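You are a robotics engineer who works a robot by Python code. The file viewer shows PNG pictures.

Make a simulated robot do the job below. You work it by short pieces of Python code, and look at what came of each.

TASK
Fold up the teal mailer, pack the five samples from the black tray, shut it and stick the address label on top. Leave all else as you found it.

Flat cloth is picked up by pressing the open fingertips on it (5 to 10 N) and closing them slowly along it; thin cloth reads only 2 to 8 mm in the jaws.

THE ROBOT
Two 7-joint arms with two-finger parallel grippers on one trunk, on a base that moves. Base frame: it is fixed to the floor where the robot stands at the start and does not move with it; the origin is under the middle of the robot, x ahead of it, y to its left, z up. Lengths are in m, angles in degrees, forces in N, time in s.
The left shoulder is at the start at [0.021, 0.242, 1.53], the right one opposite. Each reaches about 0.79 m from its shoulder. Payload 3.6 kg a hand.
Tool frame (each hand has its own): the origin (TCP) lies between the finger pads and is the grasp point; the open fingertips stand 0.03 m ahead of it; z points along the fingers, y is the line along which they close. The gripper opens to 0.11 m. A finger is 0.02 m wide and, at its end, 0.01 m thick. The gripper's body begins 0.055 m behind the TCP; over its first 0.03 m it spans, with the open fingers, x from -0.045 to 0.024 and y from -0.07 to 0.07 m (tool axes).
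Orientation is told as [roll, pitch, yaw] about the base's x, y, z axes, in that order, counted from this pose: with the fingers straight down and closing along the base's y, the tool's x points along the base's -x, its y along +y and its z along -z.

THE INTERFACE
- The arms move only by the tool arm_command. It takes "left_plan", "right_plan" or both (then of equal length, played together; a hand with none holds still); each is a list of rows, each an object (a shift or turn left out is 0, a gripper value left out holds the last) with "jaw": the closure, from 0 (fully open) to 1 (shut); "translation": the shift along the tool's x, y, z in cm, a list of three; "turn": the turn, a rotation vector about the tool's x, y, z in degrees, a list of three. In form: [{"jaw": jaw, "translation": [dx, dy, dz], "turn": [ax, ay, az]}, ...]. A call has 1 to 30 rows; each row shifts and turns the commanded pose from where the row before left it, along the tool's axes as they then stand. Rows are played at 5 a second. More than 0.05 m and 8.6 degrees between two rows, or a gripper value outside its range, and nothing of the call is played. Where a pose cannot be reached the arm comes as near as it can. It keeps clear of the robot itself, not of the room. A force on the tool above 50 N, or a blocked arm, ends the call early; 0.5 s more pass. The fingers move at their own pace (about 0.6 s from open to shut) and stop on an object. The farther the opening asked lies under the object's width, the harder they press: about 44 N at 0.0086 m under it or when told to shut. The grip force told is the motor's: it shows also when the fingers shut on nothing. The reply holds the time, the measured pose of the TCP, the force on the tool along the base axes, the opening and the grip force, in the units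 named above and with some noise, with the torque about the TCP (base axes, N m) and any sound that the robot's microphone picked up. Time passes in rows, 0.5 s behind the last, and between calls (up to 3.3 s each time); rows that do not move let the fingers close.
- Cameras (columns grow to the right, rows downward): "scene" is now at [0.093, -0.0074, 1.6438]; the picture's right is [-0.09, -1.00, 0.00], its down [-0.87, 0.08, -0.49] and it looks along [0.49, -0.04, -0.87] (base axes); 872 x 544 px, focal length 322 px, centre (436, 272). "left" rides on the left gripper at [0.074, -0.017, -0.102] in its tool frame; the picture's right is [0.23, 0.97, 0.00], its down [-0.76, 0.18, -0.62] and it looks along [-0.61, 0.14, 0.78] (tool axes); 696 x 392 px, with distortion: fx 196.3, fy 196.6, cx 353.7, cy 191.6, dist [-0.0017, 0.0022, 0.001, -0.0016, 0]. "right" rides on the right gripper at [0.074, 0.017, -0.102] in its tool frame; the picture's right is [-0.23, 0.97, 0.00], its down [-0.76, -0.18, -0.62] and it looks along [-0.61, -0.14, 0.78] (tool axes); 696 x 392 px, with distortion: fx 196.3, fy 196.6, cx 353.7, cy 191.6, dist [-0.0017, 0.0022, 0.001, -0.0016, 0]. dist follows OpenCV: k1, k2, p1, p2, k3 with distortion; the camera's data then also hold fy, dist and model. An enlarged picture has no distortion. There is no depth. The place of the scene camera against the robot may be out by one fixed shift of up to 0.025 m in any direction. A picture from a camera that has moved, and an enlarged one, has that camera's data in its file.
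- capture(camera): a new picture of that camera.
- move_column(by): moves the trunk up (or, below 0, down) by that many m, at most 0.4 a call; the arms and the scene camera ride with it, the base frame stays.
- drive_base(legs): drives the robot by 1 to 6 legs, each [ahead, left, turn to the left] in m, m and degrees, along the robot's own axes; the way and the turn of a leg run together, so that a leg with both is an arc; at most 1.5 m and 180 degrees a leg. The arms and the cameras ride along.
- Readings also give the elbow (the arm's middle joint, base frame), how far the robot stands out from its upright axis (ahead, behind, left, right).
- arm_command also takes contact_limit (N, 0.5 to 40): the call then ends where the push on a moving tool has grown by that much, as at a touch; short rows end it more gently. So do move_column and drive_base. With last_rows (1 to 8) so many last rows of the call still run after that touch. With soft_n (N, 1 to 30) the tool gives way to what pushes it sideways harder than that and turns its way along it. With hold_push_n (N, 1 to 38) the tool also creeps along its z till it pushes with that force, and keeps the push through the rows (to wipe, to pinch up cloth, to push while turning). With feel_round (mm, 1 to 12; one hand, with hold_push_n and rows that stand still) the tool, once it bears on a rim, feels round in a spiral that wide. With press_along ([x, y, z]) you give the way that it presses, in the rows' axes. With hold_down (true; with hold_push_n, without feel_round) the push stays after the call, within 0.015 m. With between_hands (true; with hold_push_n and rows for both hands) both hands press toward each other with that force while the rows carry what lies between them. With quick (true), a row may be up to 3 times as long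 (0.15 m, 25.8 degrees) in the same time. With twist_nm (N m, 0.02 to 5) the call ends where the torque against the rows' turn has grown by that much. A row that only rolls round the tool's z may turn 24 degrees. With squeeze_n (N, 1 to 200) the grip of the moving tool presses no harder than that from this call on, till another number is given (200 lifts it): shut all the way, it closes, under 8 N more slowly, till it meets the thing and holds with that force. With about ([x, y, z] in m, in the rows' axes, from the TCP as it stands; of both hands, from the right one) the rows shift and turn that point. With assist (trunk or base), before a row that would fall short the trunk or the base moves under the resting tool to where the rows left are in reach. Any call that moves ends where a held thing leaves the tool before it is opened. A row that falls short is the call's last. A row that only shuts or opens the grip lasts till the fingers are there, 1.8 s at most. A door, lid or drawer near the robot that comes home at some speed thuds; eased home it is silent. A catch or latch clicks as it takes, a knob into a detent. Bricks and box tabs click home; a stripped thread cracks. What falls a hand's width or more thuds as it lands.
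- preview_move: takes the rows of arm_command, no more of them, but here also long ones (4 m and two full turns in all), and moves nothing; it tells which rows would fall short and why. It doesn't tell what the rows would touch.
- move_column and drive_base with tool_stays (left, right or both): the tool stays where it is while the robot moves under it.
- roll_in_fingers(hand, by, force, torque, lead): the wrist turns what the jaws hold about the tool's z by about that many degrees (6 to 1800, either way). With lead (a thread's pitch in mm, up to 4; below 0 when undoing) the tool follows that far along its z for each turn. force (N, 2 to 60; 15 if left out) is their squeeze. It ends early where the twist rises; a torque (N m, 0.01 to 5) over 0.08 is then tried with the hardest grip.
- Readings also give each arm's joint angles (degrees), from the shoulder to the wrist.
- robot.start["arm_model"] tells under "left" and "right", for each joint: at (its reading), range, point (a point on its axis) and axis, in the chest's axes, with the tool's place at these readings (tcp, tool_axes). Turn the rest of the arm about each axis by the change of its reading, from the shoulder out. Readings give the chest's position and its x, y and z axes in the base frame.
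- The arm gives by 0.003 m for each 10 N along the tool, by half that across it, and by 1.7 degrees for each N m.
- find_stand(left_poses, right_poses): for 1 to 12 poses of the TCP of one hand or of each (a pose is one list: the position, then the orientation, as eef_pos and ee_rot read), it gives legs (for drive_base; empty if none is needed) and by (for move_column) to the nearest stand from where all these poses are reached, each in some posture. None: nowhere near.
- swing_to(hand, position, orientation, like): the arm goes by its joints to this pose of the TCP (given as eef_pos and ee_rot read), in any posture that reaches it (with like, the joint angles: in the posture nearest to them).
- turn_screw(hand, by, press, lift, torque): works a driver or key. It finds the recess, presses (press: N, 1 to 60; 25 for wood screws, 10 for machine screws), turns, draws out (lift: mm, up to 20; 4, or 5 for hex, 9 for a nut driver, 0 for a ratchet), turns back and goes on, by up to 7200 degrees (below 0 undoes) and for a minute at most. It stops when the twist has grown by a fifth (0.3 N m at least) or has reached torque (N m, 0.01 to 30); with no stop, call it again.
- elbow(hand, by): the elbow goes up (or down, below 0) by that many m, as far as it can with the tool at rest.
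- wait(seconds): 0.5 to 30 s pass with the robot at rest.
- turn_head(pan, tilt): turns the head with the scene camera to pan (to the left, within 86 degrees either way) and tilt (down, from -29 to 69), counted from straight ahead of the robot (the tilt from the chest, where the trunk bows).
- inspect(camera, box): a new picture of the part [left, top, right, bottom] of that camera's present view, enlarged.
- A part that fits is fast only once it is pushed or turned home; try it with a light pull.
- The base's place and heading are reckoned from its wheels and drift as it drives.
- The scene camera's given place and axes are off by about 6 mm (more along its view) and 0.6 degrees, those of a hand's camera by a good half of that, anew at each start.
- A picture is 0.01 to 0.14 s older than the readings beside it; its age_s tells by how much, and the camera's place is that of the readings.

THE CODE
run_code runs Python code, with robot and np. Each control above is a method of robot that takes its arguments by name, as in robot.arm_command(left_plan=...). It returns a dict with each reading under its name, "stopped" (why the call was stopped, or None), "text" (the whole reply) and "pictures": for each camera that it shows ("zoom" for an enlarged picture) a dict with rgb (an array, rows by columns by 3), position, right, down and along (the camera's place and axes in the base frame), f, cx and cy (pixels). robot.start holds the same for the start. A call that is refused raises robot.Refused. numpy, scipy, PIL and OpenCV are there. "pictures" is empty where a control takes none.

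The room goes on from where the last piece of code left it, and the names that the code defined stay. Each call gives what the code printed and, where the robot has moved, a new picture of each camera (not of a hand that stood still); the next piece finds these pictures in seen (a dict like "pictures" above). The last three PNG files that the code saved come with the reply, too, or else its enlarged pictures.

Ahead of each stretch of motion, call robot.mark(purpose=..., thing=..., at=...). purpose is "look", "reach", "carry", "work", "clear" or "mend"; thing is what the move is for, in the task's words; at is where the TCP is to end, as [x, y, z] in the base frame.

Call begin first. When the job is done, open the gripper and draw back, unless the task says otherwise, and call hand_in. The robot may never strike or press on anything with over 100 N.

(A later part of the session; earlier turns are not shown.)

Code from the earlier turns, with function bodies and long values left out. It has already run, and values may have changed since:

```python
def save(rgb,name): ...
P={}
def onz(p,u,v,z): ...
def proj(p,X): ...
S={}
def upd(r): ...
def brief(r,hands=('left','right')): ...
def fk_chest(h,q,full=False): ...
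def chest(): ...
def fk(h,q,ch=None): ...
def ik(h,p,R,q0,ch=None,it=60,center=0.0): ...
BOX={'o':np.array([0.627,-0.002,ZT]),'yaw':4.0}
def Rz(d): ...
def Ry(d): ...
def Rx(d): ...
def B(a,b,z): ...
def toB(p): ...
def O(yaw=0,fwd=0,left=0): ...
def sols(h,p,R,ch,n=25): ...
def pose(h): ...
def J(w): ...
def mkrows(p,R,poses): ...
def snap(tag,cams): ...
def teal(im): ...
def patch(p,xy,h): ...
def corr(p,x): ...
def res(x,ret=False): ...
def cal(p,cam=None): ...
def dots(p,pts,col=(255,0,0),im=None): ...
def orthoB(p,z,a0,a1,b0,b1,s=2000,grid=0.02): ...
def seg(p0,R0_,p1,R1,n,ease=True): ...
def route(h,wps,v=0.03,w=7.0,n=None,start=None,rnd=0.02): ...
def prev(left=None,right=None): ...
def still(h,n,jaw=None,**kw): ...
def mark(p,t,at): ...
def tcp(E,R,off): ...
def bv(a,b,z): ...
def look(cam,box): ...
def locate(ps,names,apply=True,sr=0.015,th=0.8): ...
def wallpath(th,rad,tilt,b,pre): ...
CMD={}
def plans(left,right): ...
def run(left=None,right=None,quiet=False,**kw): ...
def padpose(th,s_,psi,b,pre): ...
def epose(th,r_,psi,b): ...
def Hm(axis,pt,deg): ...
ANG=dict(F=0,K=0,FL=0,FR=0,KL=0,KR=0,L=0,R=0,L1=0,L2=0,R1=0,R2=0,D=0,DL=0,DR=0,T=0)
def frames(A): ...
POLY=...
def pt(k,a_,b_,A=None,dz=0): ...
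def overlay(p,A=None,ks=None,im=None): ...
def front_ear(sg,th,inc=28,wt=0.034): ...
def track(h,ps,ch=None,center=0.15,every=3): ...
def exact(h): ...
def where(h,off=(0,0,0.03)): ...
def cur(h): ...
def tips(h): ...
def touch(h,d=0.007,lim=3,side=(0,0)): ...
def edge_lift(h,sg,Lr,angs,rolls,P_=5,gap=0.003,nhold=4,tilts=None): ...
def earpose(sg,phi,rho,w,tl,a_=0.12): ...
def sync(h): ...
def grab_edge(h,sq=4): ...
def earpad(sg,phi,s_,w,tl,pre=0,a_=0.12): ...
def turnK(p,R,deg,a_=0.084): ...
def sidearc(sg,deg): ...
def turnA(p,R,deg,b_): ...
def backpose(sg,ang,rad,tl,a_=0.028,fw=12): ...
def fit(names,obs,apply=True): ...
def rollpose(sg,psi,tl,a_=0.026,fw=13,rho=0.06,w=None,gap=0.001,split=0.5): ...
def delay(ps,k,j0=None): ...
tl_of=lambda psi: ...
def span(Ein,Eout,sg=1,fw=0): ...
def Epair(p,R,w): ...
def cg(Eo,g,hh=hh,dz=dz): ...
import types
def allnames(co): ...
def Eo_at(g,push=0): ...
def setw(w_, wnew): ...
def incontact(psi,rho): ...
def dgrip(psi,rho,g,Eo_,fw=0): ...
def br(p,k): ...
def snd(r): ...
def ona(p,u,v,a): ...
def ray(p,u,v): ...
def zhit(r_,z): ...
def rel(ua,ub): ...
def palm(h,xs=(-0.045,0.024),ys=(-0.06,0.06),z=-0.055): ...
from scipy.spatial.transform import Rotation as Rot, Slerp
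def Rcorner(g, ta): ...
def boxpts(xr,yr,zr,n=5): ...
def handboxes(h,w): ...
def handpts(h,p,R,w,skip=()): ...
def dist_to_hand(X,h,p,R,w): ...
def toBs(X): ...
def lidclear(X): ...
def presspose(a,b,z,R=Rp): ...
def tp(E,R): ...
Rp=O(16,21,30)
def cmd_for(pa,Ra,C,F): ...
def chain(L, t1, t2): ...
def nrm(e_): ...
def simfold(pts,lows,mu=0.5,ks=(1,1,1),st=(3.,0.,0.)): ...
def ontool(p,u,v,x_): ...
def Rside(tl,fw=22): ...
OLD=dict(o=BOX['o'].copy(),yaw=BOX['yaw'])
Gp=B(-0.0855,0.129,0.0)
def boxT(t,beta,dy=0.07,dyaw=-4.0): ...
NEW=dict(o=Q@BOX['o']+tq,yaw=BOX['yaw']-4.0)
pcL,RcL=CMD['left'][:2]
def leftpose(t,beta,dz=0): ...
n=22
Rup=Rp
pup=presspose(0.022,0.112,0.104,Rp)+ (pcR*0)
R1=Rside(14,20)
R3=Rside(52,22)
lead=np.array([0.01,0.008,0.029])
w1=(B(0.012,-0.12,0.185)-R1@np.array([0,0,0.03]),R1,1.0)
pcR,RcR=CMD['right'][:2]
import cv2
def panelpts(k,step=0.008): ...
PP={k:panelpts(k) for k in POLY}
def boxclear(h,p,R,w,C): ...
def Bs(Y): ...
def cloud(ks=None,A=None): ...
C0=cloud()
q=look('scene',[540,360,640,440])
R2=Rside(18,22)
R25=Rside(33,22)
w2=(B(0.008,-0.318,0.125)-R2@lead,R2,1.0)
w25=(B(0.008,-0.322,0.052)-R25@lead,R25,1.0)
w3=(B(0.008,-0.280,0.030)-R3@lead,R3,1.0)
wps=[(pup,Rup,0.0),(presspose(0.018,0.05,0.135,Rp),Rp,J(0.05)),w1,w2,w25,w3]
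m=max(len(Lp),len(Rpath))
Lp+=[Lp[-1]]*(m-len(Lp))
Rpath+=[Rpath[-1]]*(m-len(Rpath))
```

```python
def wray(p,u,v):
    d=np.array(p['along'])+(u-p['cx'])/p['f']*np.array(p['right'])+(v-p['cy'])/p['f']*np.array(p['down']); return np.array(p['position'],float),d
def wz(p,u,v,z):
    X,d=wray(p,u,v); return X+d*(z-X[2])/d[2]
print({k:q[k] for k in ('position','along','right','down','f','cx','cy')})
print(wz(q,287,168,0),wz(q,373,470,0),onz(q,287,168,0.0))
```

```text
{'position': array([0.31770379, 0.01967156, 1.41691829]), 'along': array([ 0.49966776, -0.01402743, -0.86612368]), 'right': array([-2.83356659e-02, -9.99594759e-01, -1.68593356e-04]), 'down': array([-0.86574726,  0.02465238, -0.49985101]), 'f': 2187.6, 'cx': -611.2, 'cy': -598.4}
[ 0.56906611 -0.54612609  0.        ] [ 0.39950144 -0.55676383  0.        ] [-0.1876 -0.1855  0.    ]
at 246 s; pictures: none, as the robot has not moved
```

```python
rayB=ray
def ray(p,u,v):
    if p.get('dist') is not None:
        Km=np.array([[p['f'],0,p['cx']],[0,p.get('fy',p['f']),p['cy']],[0,0,1]])
        x_,y_=cv2.undistortPoints(np.array([[[u,v]]],float),Km,np.array(p['dist'],float))[0,0]
    else: x_,y_=(u-p['cx'])/p['f'],(v-p['cy'])/p['f']
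    d=np.array(p['along'])+x_*np.array(p['right'])+y_*np.array(p['down']); return np.array(p['position'],float),d/np.linalg.norm(d)
print(onz(q,287,168,0.0))
for n_ in ['onz','tri','fit','look','cal','proj','overlay','route','mkrows','exact','tips','run','track','span','dots','locate','orthoB','pt','frames','seg','prev','touch']:
    print(n_,[g for g in allnames(globals()[n_].__code__) if isinstance(globals().get(g),types.FunctionType)],end='; ')
X,d=ray(q,330,140); zt=(X+d*(-0.546-X[1])/d[1])[2]; print('\nskirting top',zt,onz(q,347,130,zt),onz(q,448,466,zt))
BETA=11; DY=0.10
def boxT(t,beta,dy=DY,dyaw=-4.0):
    ax=Rz(dyaw*t)@(Rz(OLD['yaw'])@np.array([1.,0,0]))
    Q=Rot.from_rotvec(-ax*np.radians(beta)).as_matrix()@Rz(dyaw*t)
    return Q,Gp+np.array([0,dy*t,0])-Q@Gp
Q,tq=boxT(1,0); NEW=dict(o=Q@OLD['o']+tq,yaw=OLD['yaw']-4.0); print(NEW)
Lp=[[pcL+[0,0,0.001],RcL,1.0],[pcL+[0,0,0.003],RcL,1.0]]+[leftpose(0,0)]*3
def sm(x_): x_=np.clip(x_,0,1); return x_*x_*(3-2*x_)
for i in range(5,19): s_=sm((i-4)/14); Lp.append(leftpose(s_,BETA*s_))
BOX.update(NEW)
R3=Rside(45,22);R25=Rside(33,22)
w1=(B(0.012,-0.15,0.195)-R1@np.array([0,0,0.03]),R1,1.0)
w2=(B(0.008,-0.322,0.14)-R2@lead,R2,1.0)
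w25=(B(0.008,-0.322,0.062)-R25@lead,R25,1.0)
w3=(B(0.008,-0.272,0.034)-R3@lead,R3,1.0)
BOX.update(OLD)
wps=[(pup,Rup,0.0),(presspose(0.018,0.05,0.135,Rp),Rp,J(0.05)),w1,w2,w25,w3]
Rpath=[[pcR+(pup-pcR)*0.35,RcR,0.0]]+route('right',wps,v=0.035,w=7,rnd=0.02,start=(pcR+(pup-pcR)*0.35,RcR))
m=max(len(Lp),len(Rpath)); Lp+=[Lp[-1]]*(m-len(Lp)); Rpath+=[Rpath[-1]]*(m-len(Rpath))
for i in range(m):
    s_=sm((i-4)/14); Q,tq=boxT(s_,BETA*s_)
    C={k:X@Q.T+tq for k,X in C0.items()}
    a=Rpath[i]; w_=0.11*(1-Rpath[max(i-2,0)][2]); X=np.vstack(list(handpts('right',a[0],a[1],w_).values()))
    print(i,boxclear('right',a[0],a[1],w_,C),round(X[:,1].min(),3),round(X[:,2].min()-.8003,3))
prev(Lp,Rpath); track('right',Rpath,every=4)
```

```text
[ 0.5691 -0.5461  0.    ]
onz ['ray']; tri ['ray']; fit ['B', 'proj', 'least_squares', 'pt', 'Rz']; look ['upd', 'cal']; cal ['corr']; proj []; overlay ['B', 'proj', 'frames']; route ['pose']; mkrows []; exact []; tips ['exact']; run ['plans', 'upd', 'brief']; track ['ik', 'fk']; span ['B', 'Ry', 'J']; dots ['proj']; locate ['B', 'Rz', 'orthoB', 'teal']; orthoB ['ortho', 'toB', 'Rz']; pt ['frames']; frames ['Hm']; seg []; prev ['plans']; touch ['where', 'upd', 'mkrows', 'seg', 'bv', 'cur']; 
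skirting top 0.07351399316302754 [ 0.5766 -0.5575  0.0735] [ 0.3961 -0.5689  0.0735]
{'o': array([0.57824023, 0.07677847, 0.8003    ]), 'yaw': np.float64(4.137588302817074)}
0 (0.0, 'L', 'f1') -0.149 0.032
1 (0.014, 'L1', 'f1') -0.165 0.047
2 (0.021, 'K', 'f2') -0.182 0.06
3 (0.023, 'D', 'f2') -0.204 0.072
4 (0.036, 'D', 'f2') -0.226 0.097
5 (0.048, 'D', 'f2') -0.225 0.117
6 (0.063, 'D', 'f2') -0.217 0.141
7 (0.077, 'T', 'el') -0.206 0.174
8 (0.083, 'T', 'el') -0.217 0.183
9 (0.086, 'D', 'f1') -0.253 0.173
10 (0.084, 'DR', 'f1') -0.289 0.163
11 (0.088, 'DR', 'f1') -0.324 0.154
12 (0.096, 'R2', 'f2') -0.36 0.144
13 (0.076, 'R2', 'f2') -0.392 0.133
14 (0.053, 'R2', 'f1') -0.424 0.109
15 (0.026, 'R2', 'f1') -0.45 0.08
16 (0.02, 'R2', 'f1') -0.471 0.055
17 (0.021, 'R2', 'f1') -0.479 0.038
18 (0.018, 'R2', 'f1') -0.478 0.026
19 (0.015, 'R2', 'f1') -0.477 0.016
preview: every row is in reach
0 [ 52.  24. -88.  98.  50. -60.  84.] 0.0001 [ 0.49 -0.32  1.11]
4 [ 40.  35. -65. 112.  61. -70.  71.] 0.0 [ 0.44 -0.38  1.09]
8 [  49.   44.  -65.  130.   77. -101.  108.] 0.0001 [ 0.45 -0.42  1.14]
12 [ 34.  67. -54. 126.  72. -69.  78.] 0.0 [ 0.36 -0.5   1.19]
16 [ 20.  68. -52. 106.  87. -36.  36.] 0.0 [ 0.33 -0.51  1.17]
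19 [  9.  54. -40.  95. 106. -37.  13.] 0.0001 [ 0.32 -0.47  1.11]
at 246 s; pictures: scene
```

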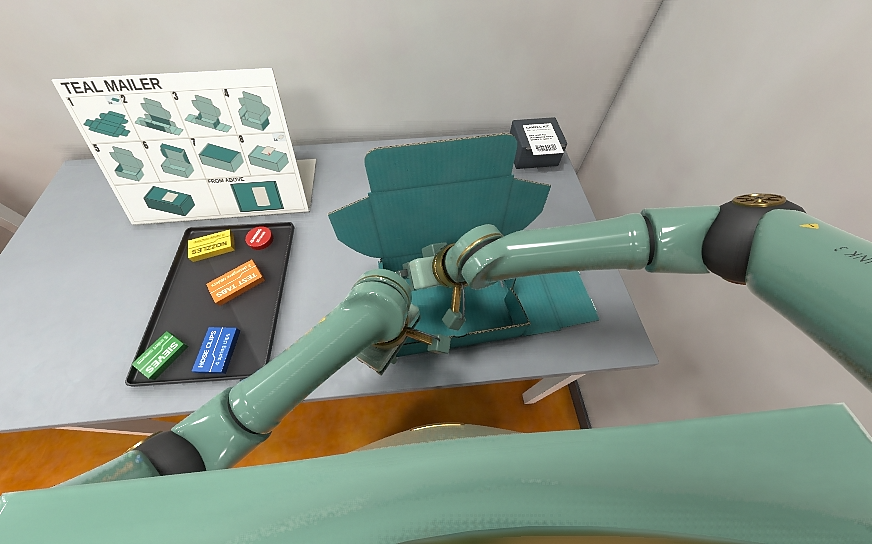

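```python
BOX.update(NEW)
R1=Rside(16,16); R2=Rside(22,14)
w1=(B(0.012,-0.15,0.18)-R1@np.array([0,0,0.03]),R1,1.0)
w2=(B(0.008,-0.30,0.15)-R2@lead,R2,1.0)
R25=Rside(28,14); w25=(B(0.008,-0.325,0.105)-R25@lead,R25,1.0)
BOX.update(OLD)
wps=[(pup,Rup,0.0),(presspose(0.018,0.05,0.135,Rp),Rp,J(0.05)),w1,w2,w25]
Rpath=[[pcR+(pup-pcR)*0.35,RcR,0.0]]+route('right',wps,n=18,rnd=0.02,start=(pcR+(pup-pcR)*0.35,RcR))
Lp=Lp[:19]; print(len(Lp),len(Rpath))
mins=[]
for i in range(19):
    s_=sm((i-4)/14); Q,tq=boxT(s_,BETA*s_)
    C={k:X@Q.T+tq for k,X in C0.items()}
    a=Rpath[i]; mins.append(boxclear('right',a[0],a[1],0.11*(1-Rpath[max(i-2,0)][2]),C)[0])
print(mins); assert min(mins[1:])>0.008
mark('carry','teal mailer: shift and tip it so a finger gets under the right side',Lp[-1][0])
r=run(left=Lp,right=Rpath,squeeze_n=200); snd(r)
BOX.update(NEW)
Q,tq=boxT(1,BETA)
def drawC(p,C):
    im=np.array(p['rgb']).copy()
    for k,X in C.items():
        n_=len(POLY[k]); 
        for x_ in X:
            u,v=proj(p,x_)[:2]
            if 0<=u<im.shape[1] and 0<=v<im.shape[0]: cv2.circle(im,(int(u),int(v)),1,(255,0,0),-1)
    return im
q=look('scene',[260,100,620,400]); P['ns']=q
pr=look('right',[100,0,696,330]); P['nr']=pr
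def edges(Q,tq):
    out={}
    for k in POLY:
        o=pt(k,0,0); ea=pt(k,1,0)-o; eb=pt(k,0,1)-o; pl=np.array(POLY[k]); out[k]=Bs(o+pl[:,:1]*ea+pl[:,1:]*eb)@Q.T+tq
    return out
def drawE(p,E):
    im=np.ascontiguousarray(np.array(p['rgb']).astype(np.uint8))
    for k,X in E.items():
        if ((X-np.array(p['position']))@np.array(p['along'])).min()<0.01: continue
        uv=np.array([proj(p,x_)[:2] for x_ in X]); cv2.polylines(im,[np.round(uv).astype(np.int32)],True,(255,0,0),1)
    return im
Qb=Rot.from_rotvec(-bv(1,0,0)*np.radians(BETA)).as_matrix(); Gn=B(-0.0855,0.129,0); E_=edges(Qb,Gn-Qb@Gn)
save(drawE(q,E_),'o0.png'); save(drawE(pr,E_),'o1.png')
```

```text
19 19
[0.0, 0.01, 0.019, 0.021, 0.032, 0.037, 0.048, 0.058, 0.069, 0.073, 0.076, 0.078, 0.085, 0.095, 0.078, 0.066, 0.055, 0.045, 0.04]
t 250.5 stopped None
left [0.4865 0.1992 0.8558] [-6.9  7.2 51.2] F [-1.3, -2.4, 4.2] M [0.01, -0.48, -0.21] w 0.0159 gf 44.2 
   q [9.4, 35.8, -41.0, 116.5, 70.5, -106.0, 129.4] el [0.2672, 0.4198, 1.0413]
right [ 0.6129 -0.2725  0.926 ] [ 28.8 -12.2  -2.2] F [0.1, 0.2, 0.3] M [0.02, 0.02, 0.0] w 0.0 gf 33.8 
   q [68.0, 72.8, -101.0, 107.7, 100.4, -36.8, 38.3] el [0.3846, -0.5149, 1.2419]
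  >> left joints allow a turn about the tool's z of: [310.0, -60.0]
  >> right joints allow a turn about the tool's z of: [130.0, -210.0]
SOUND []
at 250 s; pictures: scene, right, left, o0.png, o1.png
```

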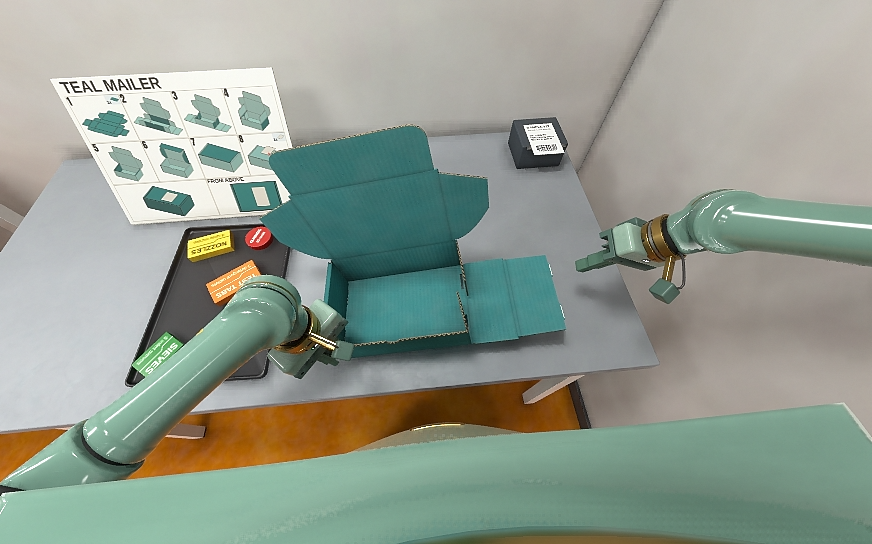

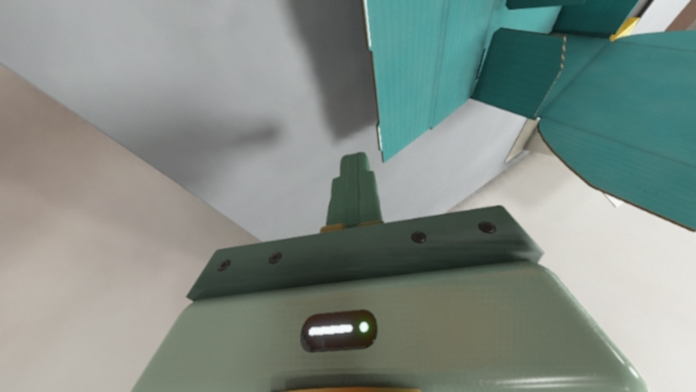

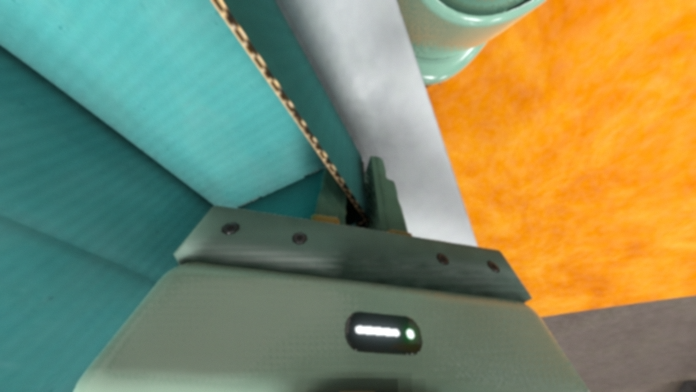

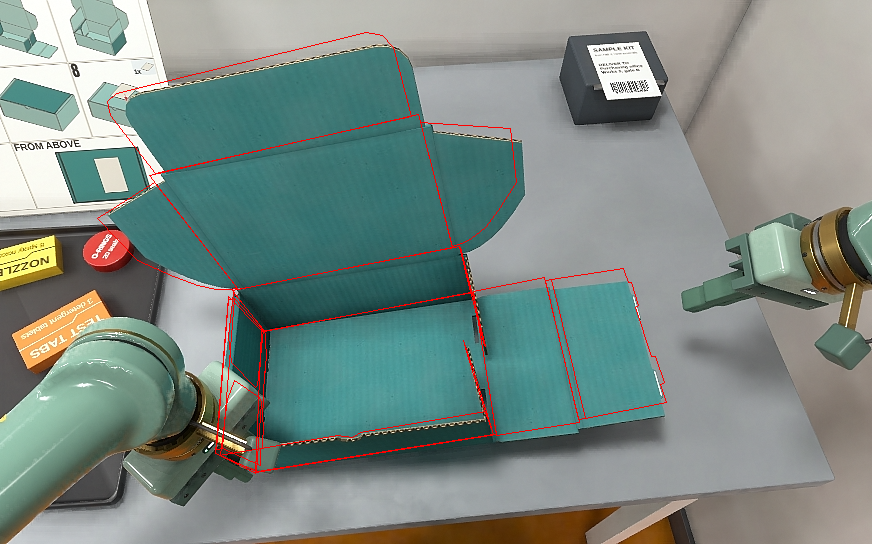

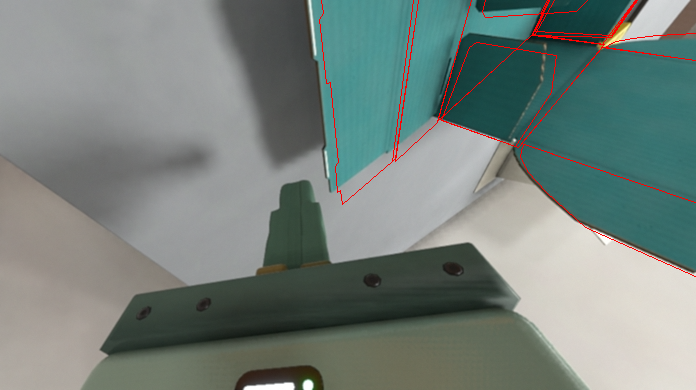

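```python
from scipy.optimize import least_squares
q=P['ns']; pr=P['nr']
def fitT(obs,names,beta0):
    G0=B(-0.0855,0.129,0)
    def model(x_):
        A=dict(ANG); A.update({k:v for k,v in zip(names,x_[4:])})
        Q=Rot.from_rotvec(-(Rz(x_[2])@bv(1,0,0))*np.radians(x_[3])).as_matrix()@Rz(x_[2])
        return A,Q,G0+bv(x_[0],x_[1],0)/1000-Q@G0
    def rs(x_):
        A,Q,tq=model(x_); o=[]
        for p,k,a,b,u,v in obs:
            X=Q@B(*pt(k,a,b,A))+tq; uv=proj(p,X)[:2]; d=(X-np.array(p['position']))@np.array(p['along'])
            o+=[(uv[0]-u)*d/p['f']*1000,(uv[1]-v)*d/p['f']*1000]
        return np.array(o)
    s_=least_squares(rs,[0,0,0,beta0]+[ANG[k] for k in names],loss='soft_l1',f_scale=1.5)
    print(np.round(s_.x,1),np.round(s_.fun,1)); return s_.x,model(s_.x)
obs=[(q,'R2',0.0785,-0.2955,628,282),(q,'R2',-0.0785,-0.2955,665,416),(q,'R',-0.0855,-0.21,579,434),(q,'R',-0.0855,-0.128,497,442),(q,'F',-0.165,-0.125,484,421),
(q,'K',0.1655,-0.125,463,252),(q,'K',0.1655,0.125,236,289),(q,'DR',0.298,-0.1895,522,142),(q,'DL',0.298,0.1895,110,220),(q,'base',0.083,0.1204,268,330),
(pr,'R2',0.0785,-0.2955,331,191),(pr,'R',0.0855,-0.21,389,157),(pr,'K',0.084,-0.125,438,118),(pr,'K',0.1655,-0.125,515,141)]
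xs,(A,Q,tq)=fitT(obs,['R','K','F'],10)
ANG.update(A)
E_=edges(Q,tq); save(drawE(q,E_),'o0.png'); save(drawE(pr,E_),'o1.png')
print([np.round(toB(x_),4) for x_ in E_['R2'][[1,5,6,10]]])
print(S['right_elbow'],S['right_joint angles'])
```

```text
[ 2.5  2.  -1.9 10.4 -1.9 86.1 85.7] [-0.4 -1.   0.6  0.2 -0.6 -1.1 -1.7 -0.   0.8 -0.1  1.9  1.2 -0.2  1.2
 -1.1 -0.5 -7.1 -1.9  3.  -1.2 -0.9  2.  -0.7 -3.7 -2.7 -2.9  1.7 -0.2]
[array([-0.0899, -0.2872,  0.0725]), array([-0.0405, -0.2888,  0.0725]), array([ 0.0175, -0.2908,  0.0725]), array([ 0.067 , -0.2924,  0.0725])]
[0.3846, -0.5149, 1.2419] [68.0, 72.8, -101.0, 107.7, 100.4, -36.8, 38.3]
at 250 s; pictures: o0.png, o1.png
```

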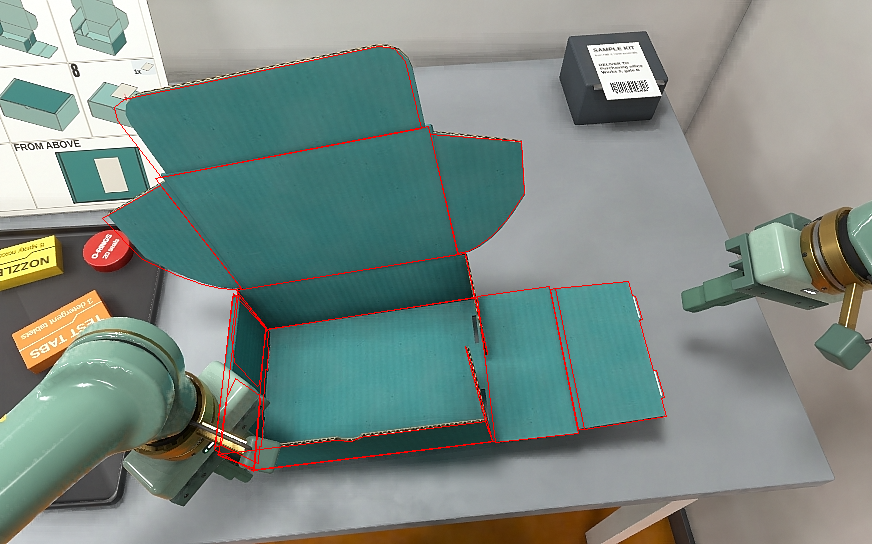

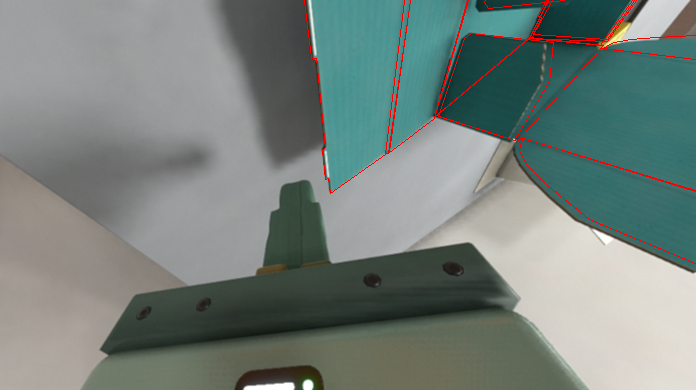

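```python
G0=B(-0.0855,0.129,0); AXL=bv(1,0,0).copy(); GL=G0.copy()
Qf=Rz(xs[2]); BOX.update(o=G0+bv(xs[0],xs[1],0)/1000+Qf@(BOX['o']-G0),yaw=BOX['yaw']+xs[2]); print(BOX)
BET0=xs[3]; A0=0.006
def spose(u,z,tl,w=0.0,fw=20,a0=None):
    R=Rside(tl,fw); return [B(A0 if a0 is None else a0,-0.128+u,z)-R@np.array([0.01,w/2,0.03]),R,J(w) if w>0 else 1.0]
def ax2(tl): t=np.radians(tl); return np.array([np.cos(t),np.sin(t)]),np.array([-np.sin(t),np.cos(t)])   # y dir, backward dir
def tilt2(X,beta):
    c,s_=np.cos(np.radians(beta)),np.sin(np.radians(beta)); d=X-np.array([0.257,0]); return np.array([0.257+c*d[0]+s_*d[1],-s_*d[0]+c*d[1]])
def edge_tip(beta,L,s_,tl,gap=0.0):
    A_,Bp,e_=chain(L,s_,s_); E=tilt2(Bp+0.079*e_+0.0011*nrm(e_),beta); y_,k_=ax2(tl)
    return E-0.048*k_-(0.0138+gap)*y_
PROF=np.array([(0,0),(0.006,0),(0.0085,0.002),(0.009,0.005),(0.0096,0.023),(0.0149,0.026)])
def face_tip(L,s_,rho,tl,t2=None):
    A_,Bp,e_=chain(L,s_,s_ if t2 is None else t2); n_=-nrm(e_); y_,k_=ax2(tl)
    V=PROF[:,:1]*y_+PROF[:,1:]*k_; sup=(V@n_).max(); ref=V[np.argmax(V[:4]@n_)]
    return Bp+(rho-ref@e_)*e_-(0.0011+sup)*n_
print(chain(0,0,0),nrm(chain(0,0,0)[2]))
TL=47
print(edge_tip(BET0,-1.9,0,TL),edge_tip(0,30,10,TL),face_tip(30,10,0.031,TL),face_tip(33,11,0.031,TL))
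```

```text
{'o': array([0.57648292, 0.07586867, 0.8003    ]), 'yaw': np.float64(2.221438474078389)}
(array([-0.082 ,  0.0011]), array([-0.0885,  0.0011]), array([-1.,  0.])) [-0. -1.]
[-0.13565079  0.02865628] [-0.10192284  0.06325996] [-0.10176912  0.05720714] [-0.09750345  0.06672936]
at 250 s; pictures: none, as the robot has not moved
```

```python
pa_,Ra_=exact('right')[:2]; print('cmd err',pa_-CMD['right'][0],Rot.from_matrix(Ra_@CMD['right'][1].T).as_rotvec(degrees=True))
Qt=Rot.from_rotvec(-bv(1,0,0)*np.radians(BET0)).as_matrix(); Gn=B(-0.0855,0.129,0)
Ct={k:(X-Gn)@Qt.T+Gn for k,X in cloud().items()}
ins=edge_tip(BET0,-1.9,0,TL,0.004)
wps=[tuple(spose(-0.196,0.058,36,fw=16)),tuple(spose(-0.168,0.028,44,fw=19)),tuple(spose(ins[0],ins[1],TL))]
app=route('right',wps,v=0.02,w=5,rnd=0.015)
for a in app:
    X=np.vstack(list(handpts('right',a[0],a[1],0).values()))
    print(boxclear('right',a[0],a[1],0,Ct),round(X[:,1].min(),3),round(X[:,2].min()-.8003,3))
ES=[(BET0,0,0.5),(9.3,3,1.5),(7.5,7,3),(5.3,11.5,4.5),(3.2,16,6),(1.4,21,7.5),(0.3,25.5,8.5)]
FS=[(32,10,.031),(38,11,.031),(45,12,.030),(53,13,.029),(61,14,.028),(68,16,.028),(73,17.5,.028),(75,18,.028)]
up=[edge_tip(*e,TL) for e in ES]+[face_tip(*f_,TL) for f_ in FS]
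print(np.round(np.array(up)*1000).tolist())
Rr=app+[spose(u,z,TL) for u,z in up]
pcL,RcL=CMD['left'][:2]
def luntilt(beta):
    f_=1-beta/BET0; Q=Rot.from_rotvec(AXL*np.radians((BETA+0.8)*f_)).as_matrix()
    return [GL+Q@(pcL-GL)-[0,0,0.0015*f_],Q@RcL,None]
Ll=[luntilt(BET0)]*len(app)+[luntilt(e[0]) for e in ES]+[luntilt(0)]*len(FS)
print(len(Rr),len(Ll)); prev(Ll,Rr)
```

```text
cmd err [ 0.00120377 -0.00109477 -0.00075959] [0.16618233 0.15003534 0.32727742]
(0.036, 'R2', 'f1') -0.471 0.079
(0.027, 'R2', 'f1') -0.48 0.064
(0.019, 'R2', 'f1') -0.488 0.047
(0.018, 'R2', 'f1') -0.492 0.032
(0.017, 'R2', 'f1') -0.492 0.02
(0.01, 'R2', 'f1') -0.483 0.015
(0.003, 'R2', 'f1') -0.475 0.014
[[-135.0, 36.0], [-134.0, 39.0], [-132.0, 41.0], [-129.0, 41.0], [-125.0, 42.0], [-119.0, 46.0], [-112.0, 52.0], [-99.0, 61.0], [-90.0, 75.0], [-78.0, 85.0], [-63.0, 93.0], [-47.0, 99.0], [-32.0, 107.0], [-20.0, 109.0], [-16.0, 109.0]]
22 22
preview: every row is in reach
at 250 s; pictures: scene
```

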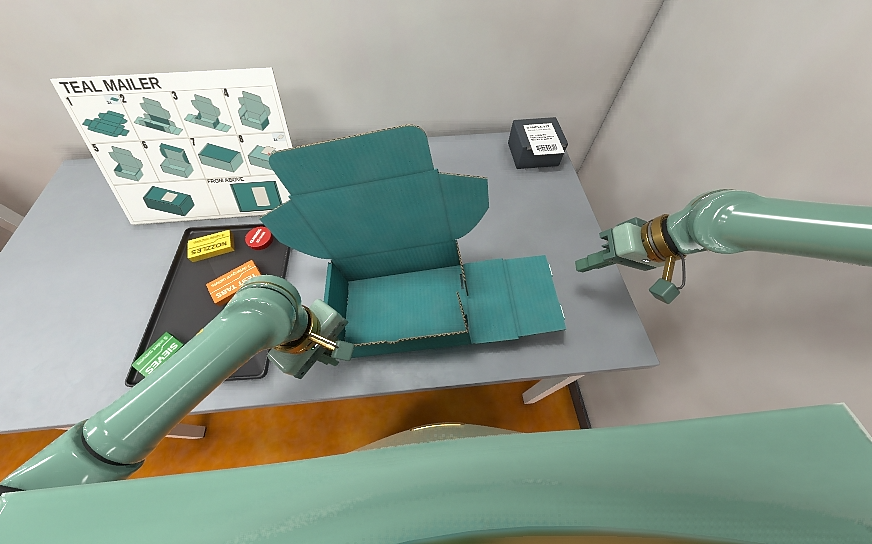

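```python
mark('reach','teal mailer: right side (elbow down, clear of the wall)',CMD['right'][0])
r=robot.elbow(hand='right',by=-0.16); upd(r); brief(r,('right',))
sync('right'); print(CMD['right'][0])
track('right',Rr,center=0.0,every=3)
```

```text
t 252.7 stopped None
right [ 0.6127 -0.2703  0.9274] [ 28.9 -12.   -2.3] F [-0.4, 0.0, 0.3] M [0.02, 0.0, 0.02] w 0.0 gf 33.4 
   q [3.0, 48.0, -10.0, 107.7, 93.6, -84.9, 44.4] el [0.3045, -0.4579, 1.088]
[ 0.6137575  -0.26965735  0.92711054]
0 [  0.  46.  -8. 106.  93. -82.  41.] 0.0 [ 0.29 -0.45  1.08]
3 [ -6.  38.  -5.  99.  95. -73.  26.] 0.0 [ 0.26 -0.42  1.05]
6 [ -6.  31.  -5.  96.  95. -68.  20.] 0.0 [ 0.25 -0.39  1.03]
9 [ -6.  32.  -6.  99.  94. -69.  24.] 0.0 [ 0.25 -0.39  1.03]
12 [ -6.  31.  -7. 101.  92. -68.  26.] 0.0001 [ 0.25 -0.39  1.03]
15 [ -5.  31.  -9. 109.  87. -70.  36.] 0.0 [ 0.26 -0.39  1.03]
18 [ -3.  28. -13. 114.  80. -72.  47.] 0.0 [ 0.27 -0.37  1.02]
21 [ -1.  25. -17. 116.  74. -74.  52.] 0.0 [ 0.27 -0.35  1.01]
at 253 s; pictures: scene
```

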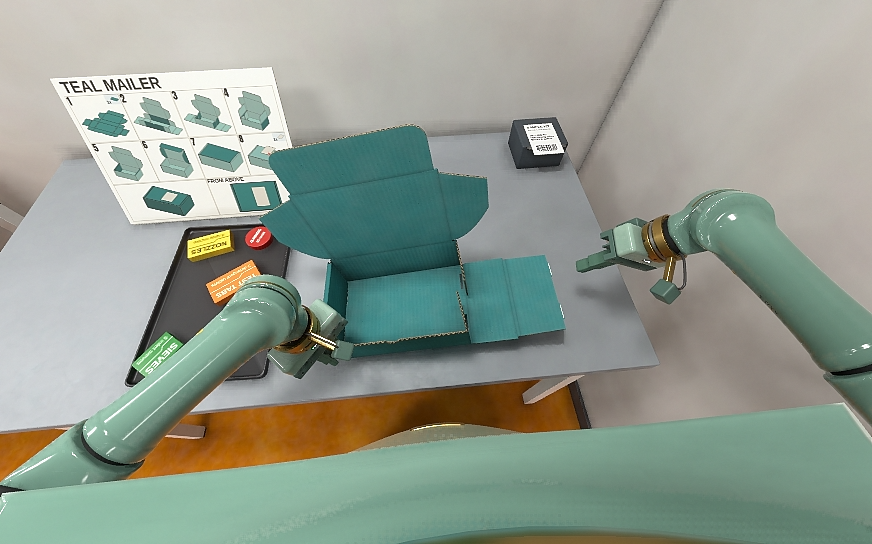

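```python
app=route('right',wps,v=0.02,w=5,rnd=0.015)
Rr=app+[spose(u,z,TL) for u,z in up]
Ll=[luntilt(BET0)]*len(app)+[luntilt(e[0]) for e in ES]+[luntilt(0)]*len(FS)
mark('work','teal mailer: raise the right side',Rr[-1][0])
r=run(left=Ll,right=Rr); snd(r)
ANG.update(R=75,R1=18,R2=18)
q=look('scene',[290,170,590,400]); P['ns']=q
pr=look('right',[200,0,696,280]); P['nr']=pr
save(np.array(overlay(q)),'o0.png'); save(np.array(overlay(pr,ks=['R','R1','R2','KR','FR','K'])),'o1.png'); save(br(pr,1.5),'o2.png')
```

```text
t 258.0 stopped None
left [0.4876 0.1884 0.8555] [ 0.1 -0.7 52.4] F [-3.1, 2.6, 14.0] M [-0.37, -0.52, -0.02] w 0.0159 gf 44.0 
   q [13.9, 30.7, -47.5, 115.3, 69.3, -121.2, 143.1] el [0.2884, 0.3961, 1.03]
right [ 0.5899 -0.0902  0.9301] [ 48.8 -13.6 -12.9] F [-0.8, -1.8, -0.1] M [-0.02, 0.0, 0.0] w 0.0 gf 34.2 
   q [-1.2, 24.3, -16.3, 116.2, 73.9, -74.0, 51.9] el [0.2714, -0.3533, 1.0116]
  >> left joints allow a turn about the tool's z of: [330.0, -60.0]
  >> right joints allow a turn about the tool's z of: [120.0, -360.0]
SOUND []
at 258 s; pictures: scene, right, left, o0.png, o1.png, o2.png
```

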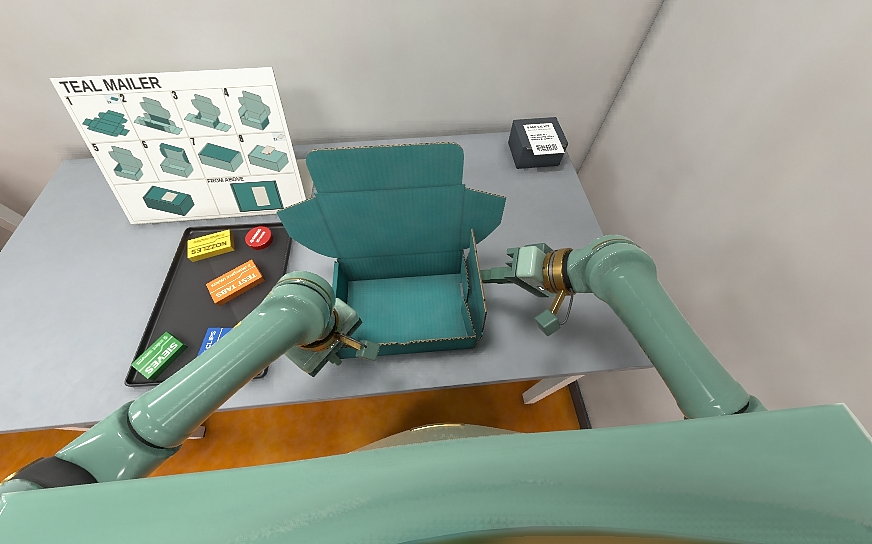

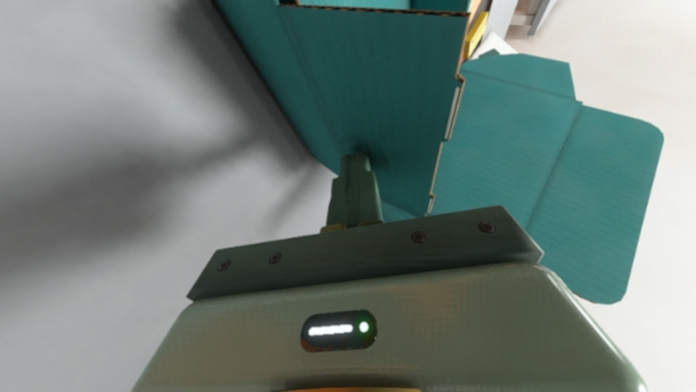

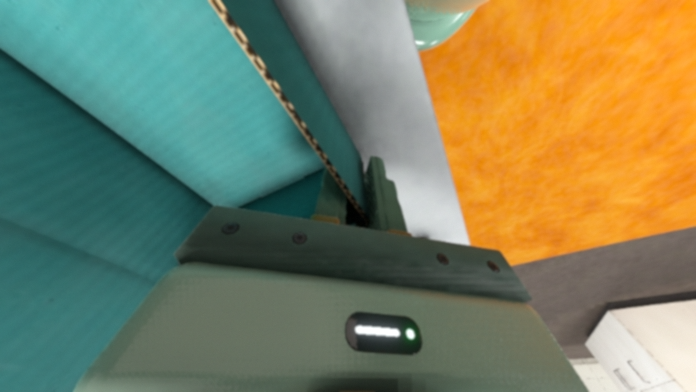

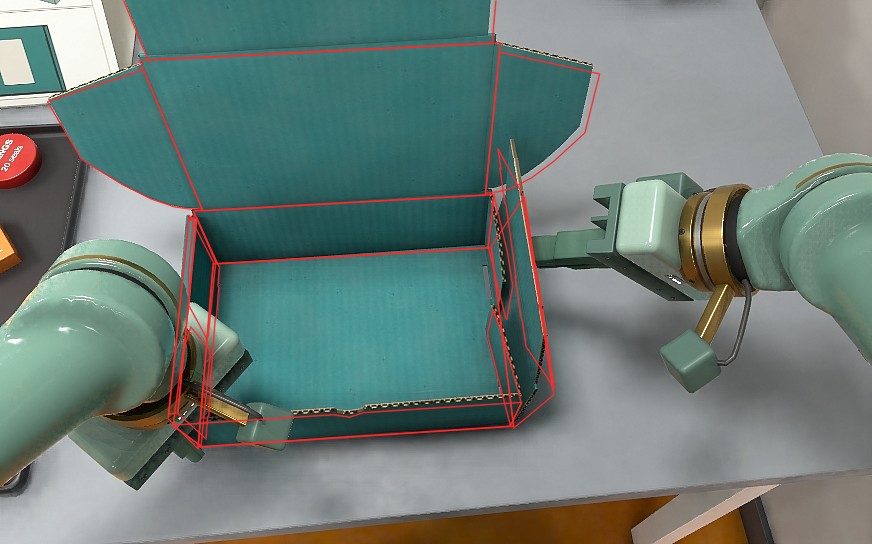

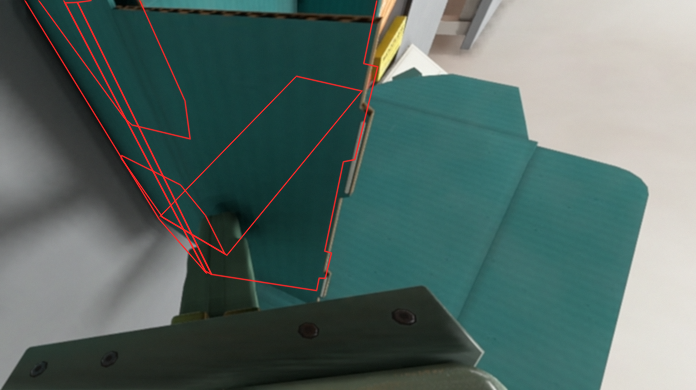

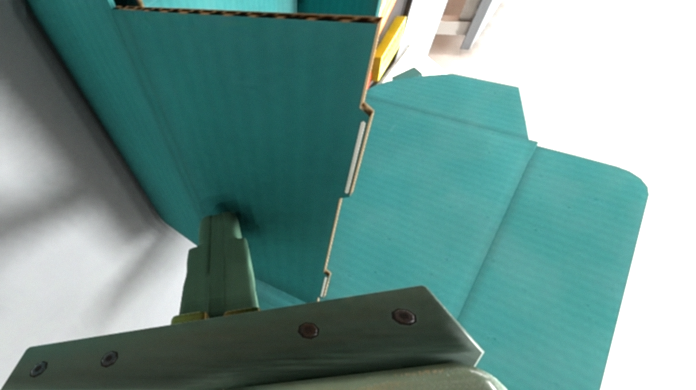

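```python
obs=[(q,'R2',0.0785,-0.2955,512,140),(q,'R2',-0.0785,-0.2955,546,337),(q,'R',-0.0855,-0.21,536,392),(q,'R',-0.0855,-0.128,514,426),(q,'K',0.1655,-0.125,492,192),(q,'K',0.1655,0.125,193,211),(q,'F',-0.165,-0.125,519,394),(q,'base',0.083,0.1204,218,262),(q,'D',0.3305,-0.1175,495,35),(q,'D',0.3305,0.1175,138,56),
(pr,'R2',-0.0785,-0.2955,379,19),(pr,'R2',-0.082,-0.2165,135,9),(pr,'R2',-0.059,-0.299,373,111),(pr,'R',0.0855,-0.128,160,218)]
fit(['da','db','dyaw','R','Rs','K','F'],obs); print(BOX)
q2=look('scene',[440,220,510,360]); P['ns2']=q2
save(np.array(overlay(q)),'o0.png'); save(np.array(overlay(q2,ks=['KR','FR','R'])),'o1.png'); save(br(q2,1.5),'o2.png')
pa_,Ra_=exact('right')[:2]; print(toB(pa_+Ra_@np.array([0.01,0,0.03])),toB(CMD['right'][0]+CMD['right'][1]@np.array([0.01,0,0.03])))
```

```text
{'da': 1.8, 'db': 0.7, 'dyaw': 0.6, 'R': 83.9, 'Rs': 8.6, 'K': 85.3, 'F': 87.7} res mm [ 0.9 -1.4  0.4 -0.9  0.2 -1.4 -0.7 -2.  -0.7 -1.7 -1.6 -1.4  1.1 -0.1
  1.2  1.4  0.7  0.5 -0.8 -0.   3.5 -1.9 -8.  -4.9  2.6  1.3  1.   1.6]
{'o': array([0.57822258, 0.07666001, 0.8003    ]), 'yaw': np.float64(2.845197672139001)}
[ 0.00504718 -0.14190515  0.10791581] [ 0.00265555 -0.1447284   0.10894334]
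at 258 s; pictures: o0.png, o1.png, o2.png
```

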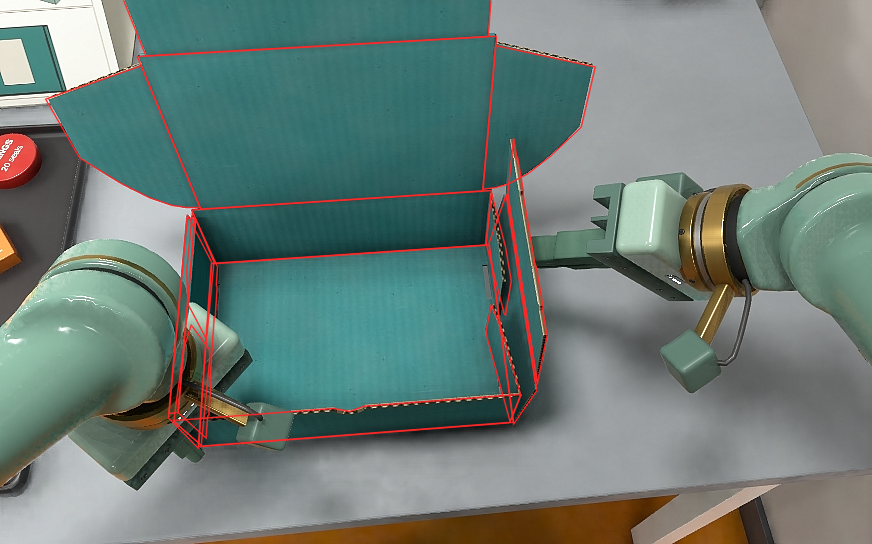

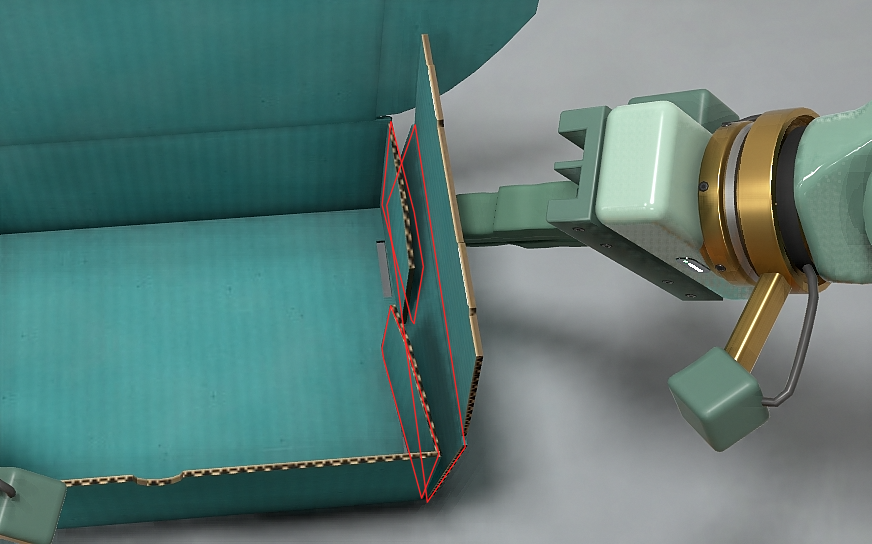

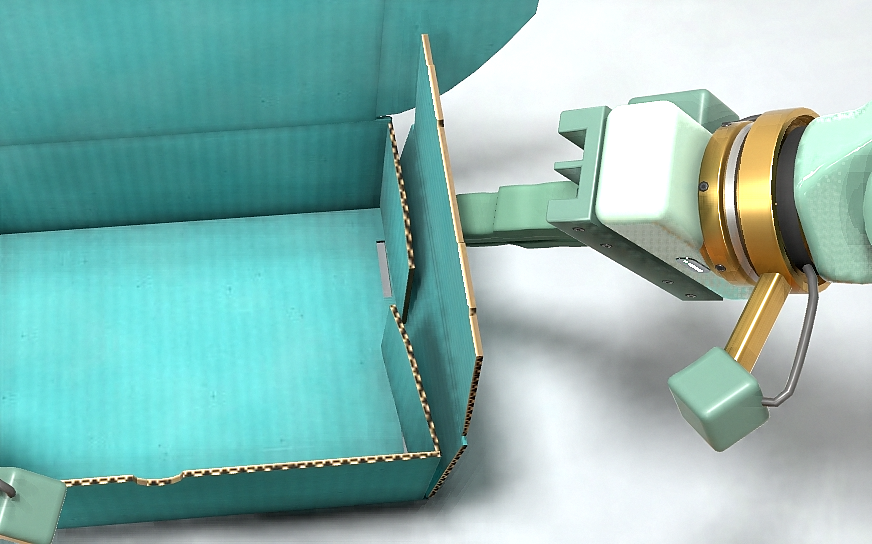

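```python
CMD['right']=(CMD['right'][0]+bv(0.0015,0.0028,-0.0007),CMD['right'][1])
def straddle(s_,rho,zout,deep=0.001,fw=20,t2=None):
    tl=40
    for _ in range(4):
        U=face_tip(90.5,s_,rho,tl,t2); Lo=np.array([-0.0007+deep,zout]); d=U-Lo; tl=np.degrees(np.arctan2(d[1],d[0]))
    return spose(U[0],U[1],tl,float(np.linalg.norm(d)),fw),tl,np.linalg.norm(d)
ps=[]
for L,s_,rho,w_ in [(88,10,0.030,0),(90.5,12.5,0.036,0.014),(90.5,16.5,0.042,0.034),(90.5,21,0.046,0.052),(90.5,26,0.049,0.064)]:
    U=face_tip(L,s_,rho,TL); ps.append(spose(U[0],U[1],TL,w_)); y_,k_=ax2(TL); print(np.round(U,4),np.round(U-w_*y_,4))
for s_,rho,zo,dp in [(31,0.050,0.063,-0.004),(36,0.051,0.056,-0.0015),(41,0.052,0.050,0.0003),(46,0.053,0.045,0.001),(51,0.054,0.040,0.001),(56,0.055,0.036,0.001),(60,0.056,0.033,0.001)]:
    a,tl,w_=straddle(s_,rho,zo,dp); ps.append(a); print(s_*2,round(tl,1),round(w_,4))
```

```text
[0.0022 0.114 ] [0.0022 0.114 ]
[0.0126 0.118 ] [0.003  0.1078]
[0.0208 0.1206] [-0.0024  0.0957]
[0.0293 0.1194] [-0.0062  0.0814]
[0.0418 0.1196] [-0.0018  0.0728]
62 43.3 0.0724
72 41.5 0.0735
82 38.9 0.073
92 35.4 0.0713
102 32.0 0.0689
112 28.2 0.0648
120 25.2 0.0607
at 258 s; pictures: none, as the robot has not moved
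```

```python
from scipy.optimize import brentq
ps=[]
for L,s_,rho,w_ in [(88,10,0.030,0),(90.5,12.5,0.036,0.016),(90.5,16.5,0.042,0.036),(90.5,21,0.046,0.056),(90.5,26,0.049,0.072)]:
    U=face_tip(L,s_,rho,TL); ps.append(spose(U[0],U[1],TL,w_))
for s_,w_,zo,dp in [(31,0.072,0.063,-0.004),(36,0.072,0.057,-0.0015),(41,0.072,0.051,0.0003),(46,0.072,0.045,0.001),(51,0.0685,0.040,0.001),(56,0.0648,0.036,0.001),(60,0.0607,0.033,0.001)]:
    rho=brentq(lambda r_:straddle(s_,r_,zo,dp)[2]-w_,0.03,0.07); a,tl,_=straddle(s_,rho,zo,dp); a[2]=J(w_); ps.append(a); print(round(rho,4),round(tl,1),end='; ')
js=[0,0.008,0.026,0.046,0.064,0.072,0.072,0.072,0.072,0.072,0.0667,0.0607]
for a,j in zip(ps,js): a[2]=J(j)
mark('work','teal mailer: roll the right inner wall over',ps[-1][0])
r=run(right=ps); snd(r); print(S['left_force'],S['left_moment'])
ANG.update(R=90.5,R1=60,R2=60)
q2=look('scene',[420,220,520,360]); P['ns2']=q2
pr=look('right',[200,0,560,230]); P['nr']=pr
save(br(q2,1.4),'o0.png'); save(np.array(overlay(pr,ks=['R','R1','R2','KR','FR'])),'o1.png'); save(br(pr,1.6),'o2.png')
print(np.round([toB(t) for t in tips('right')],4))
```

```text
0.0496 43.4; 0.05 41.2; 0.0515 38.5; 0.0538 35.0; 0.0534 32.4; 0.055 28.2; 0.0561 25.1; t 261.0 stopped None
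right [ 0.5875 -0.0392  0.8755] [ 27.  -18.3  -6.3] F [0.2, -0.4, 3.9] M [0.15, 0.0, 0.0] w 0.061 gf 1.1 
   q [3.9, 12.6, -28.8, 110.1, 45.6, -86.7, 62.9] el [0.2915, -0.2838, 0.9958]
  >> right joints allow a turn about the tool's z of: [50.0, -340.0]
SOUND []
[-1.6, 1.9, 13.0] [-0.31, -0.46, 0.13]
[[ 0.0241 -0.1311  0.0399]
 [ 0.0241 -0.0761  0.0664]
 [ 0.0053 -0.1281  0.0337]
 [ 0.0054 -0.0731  0.0601]]
at 261 s; pictures: scene, right, o0.png, o1.png, o2.png
```

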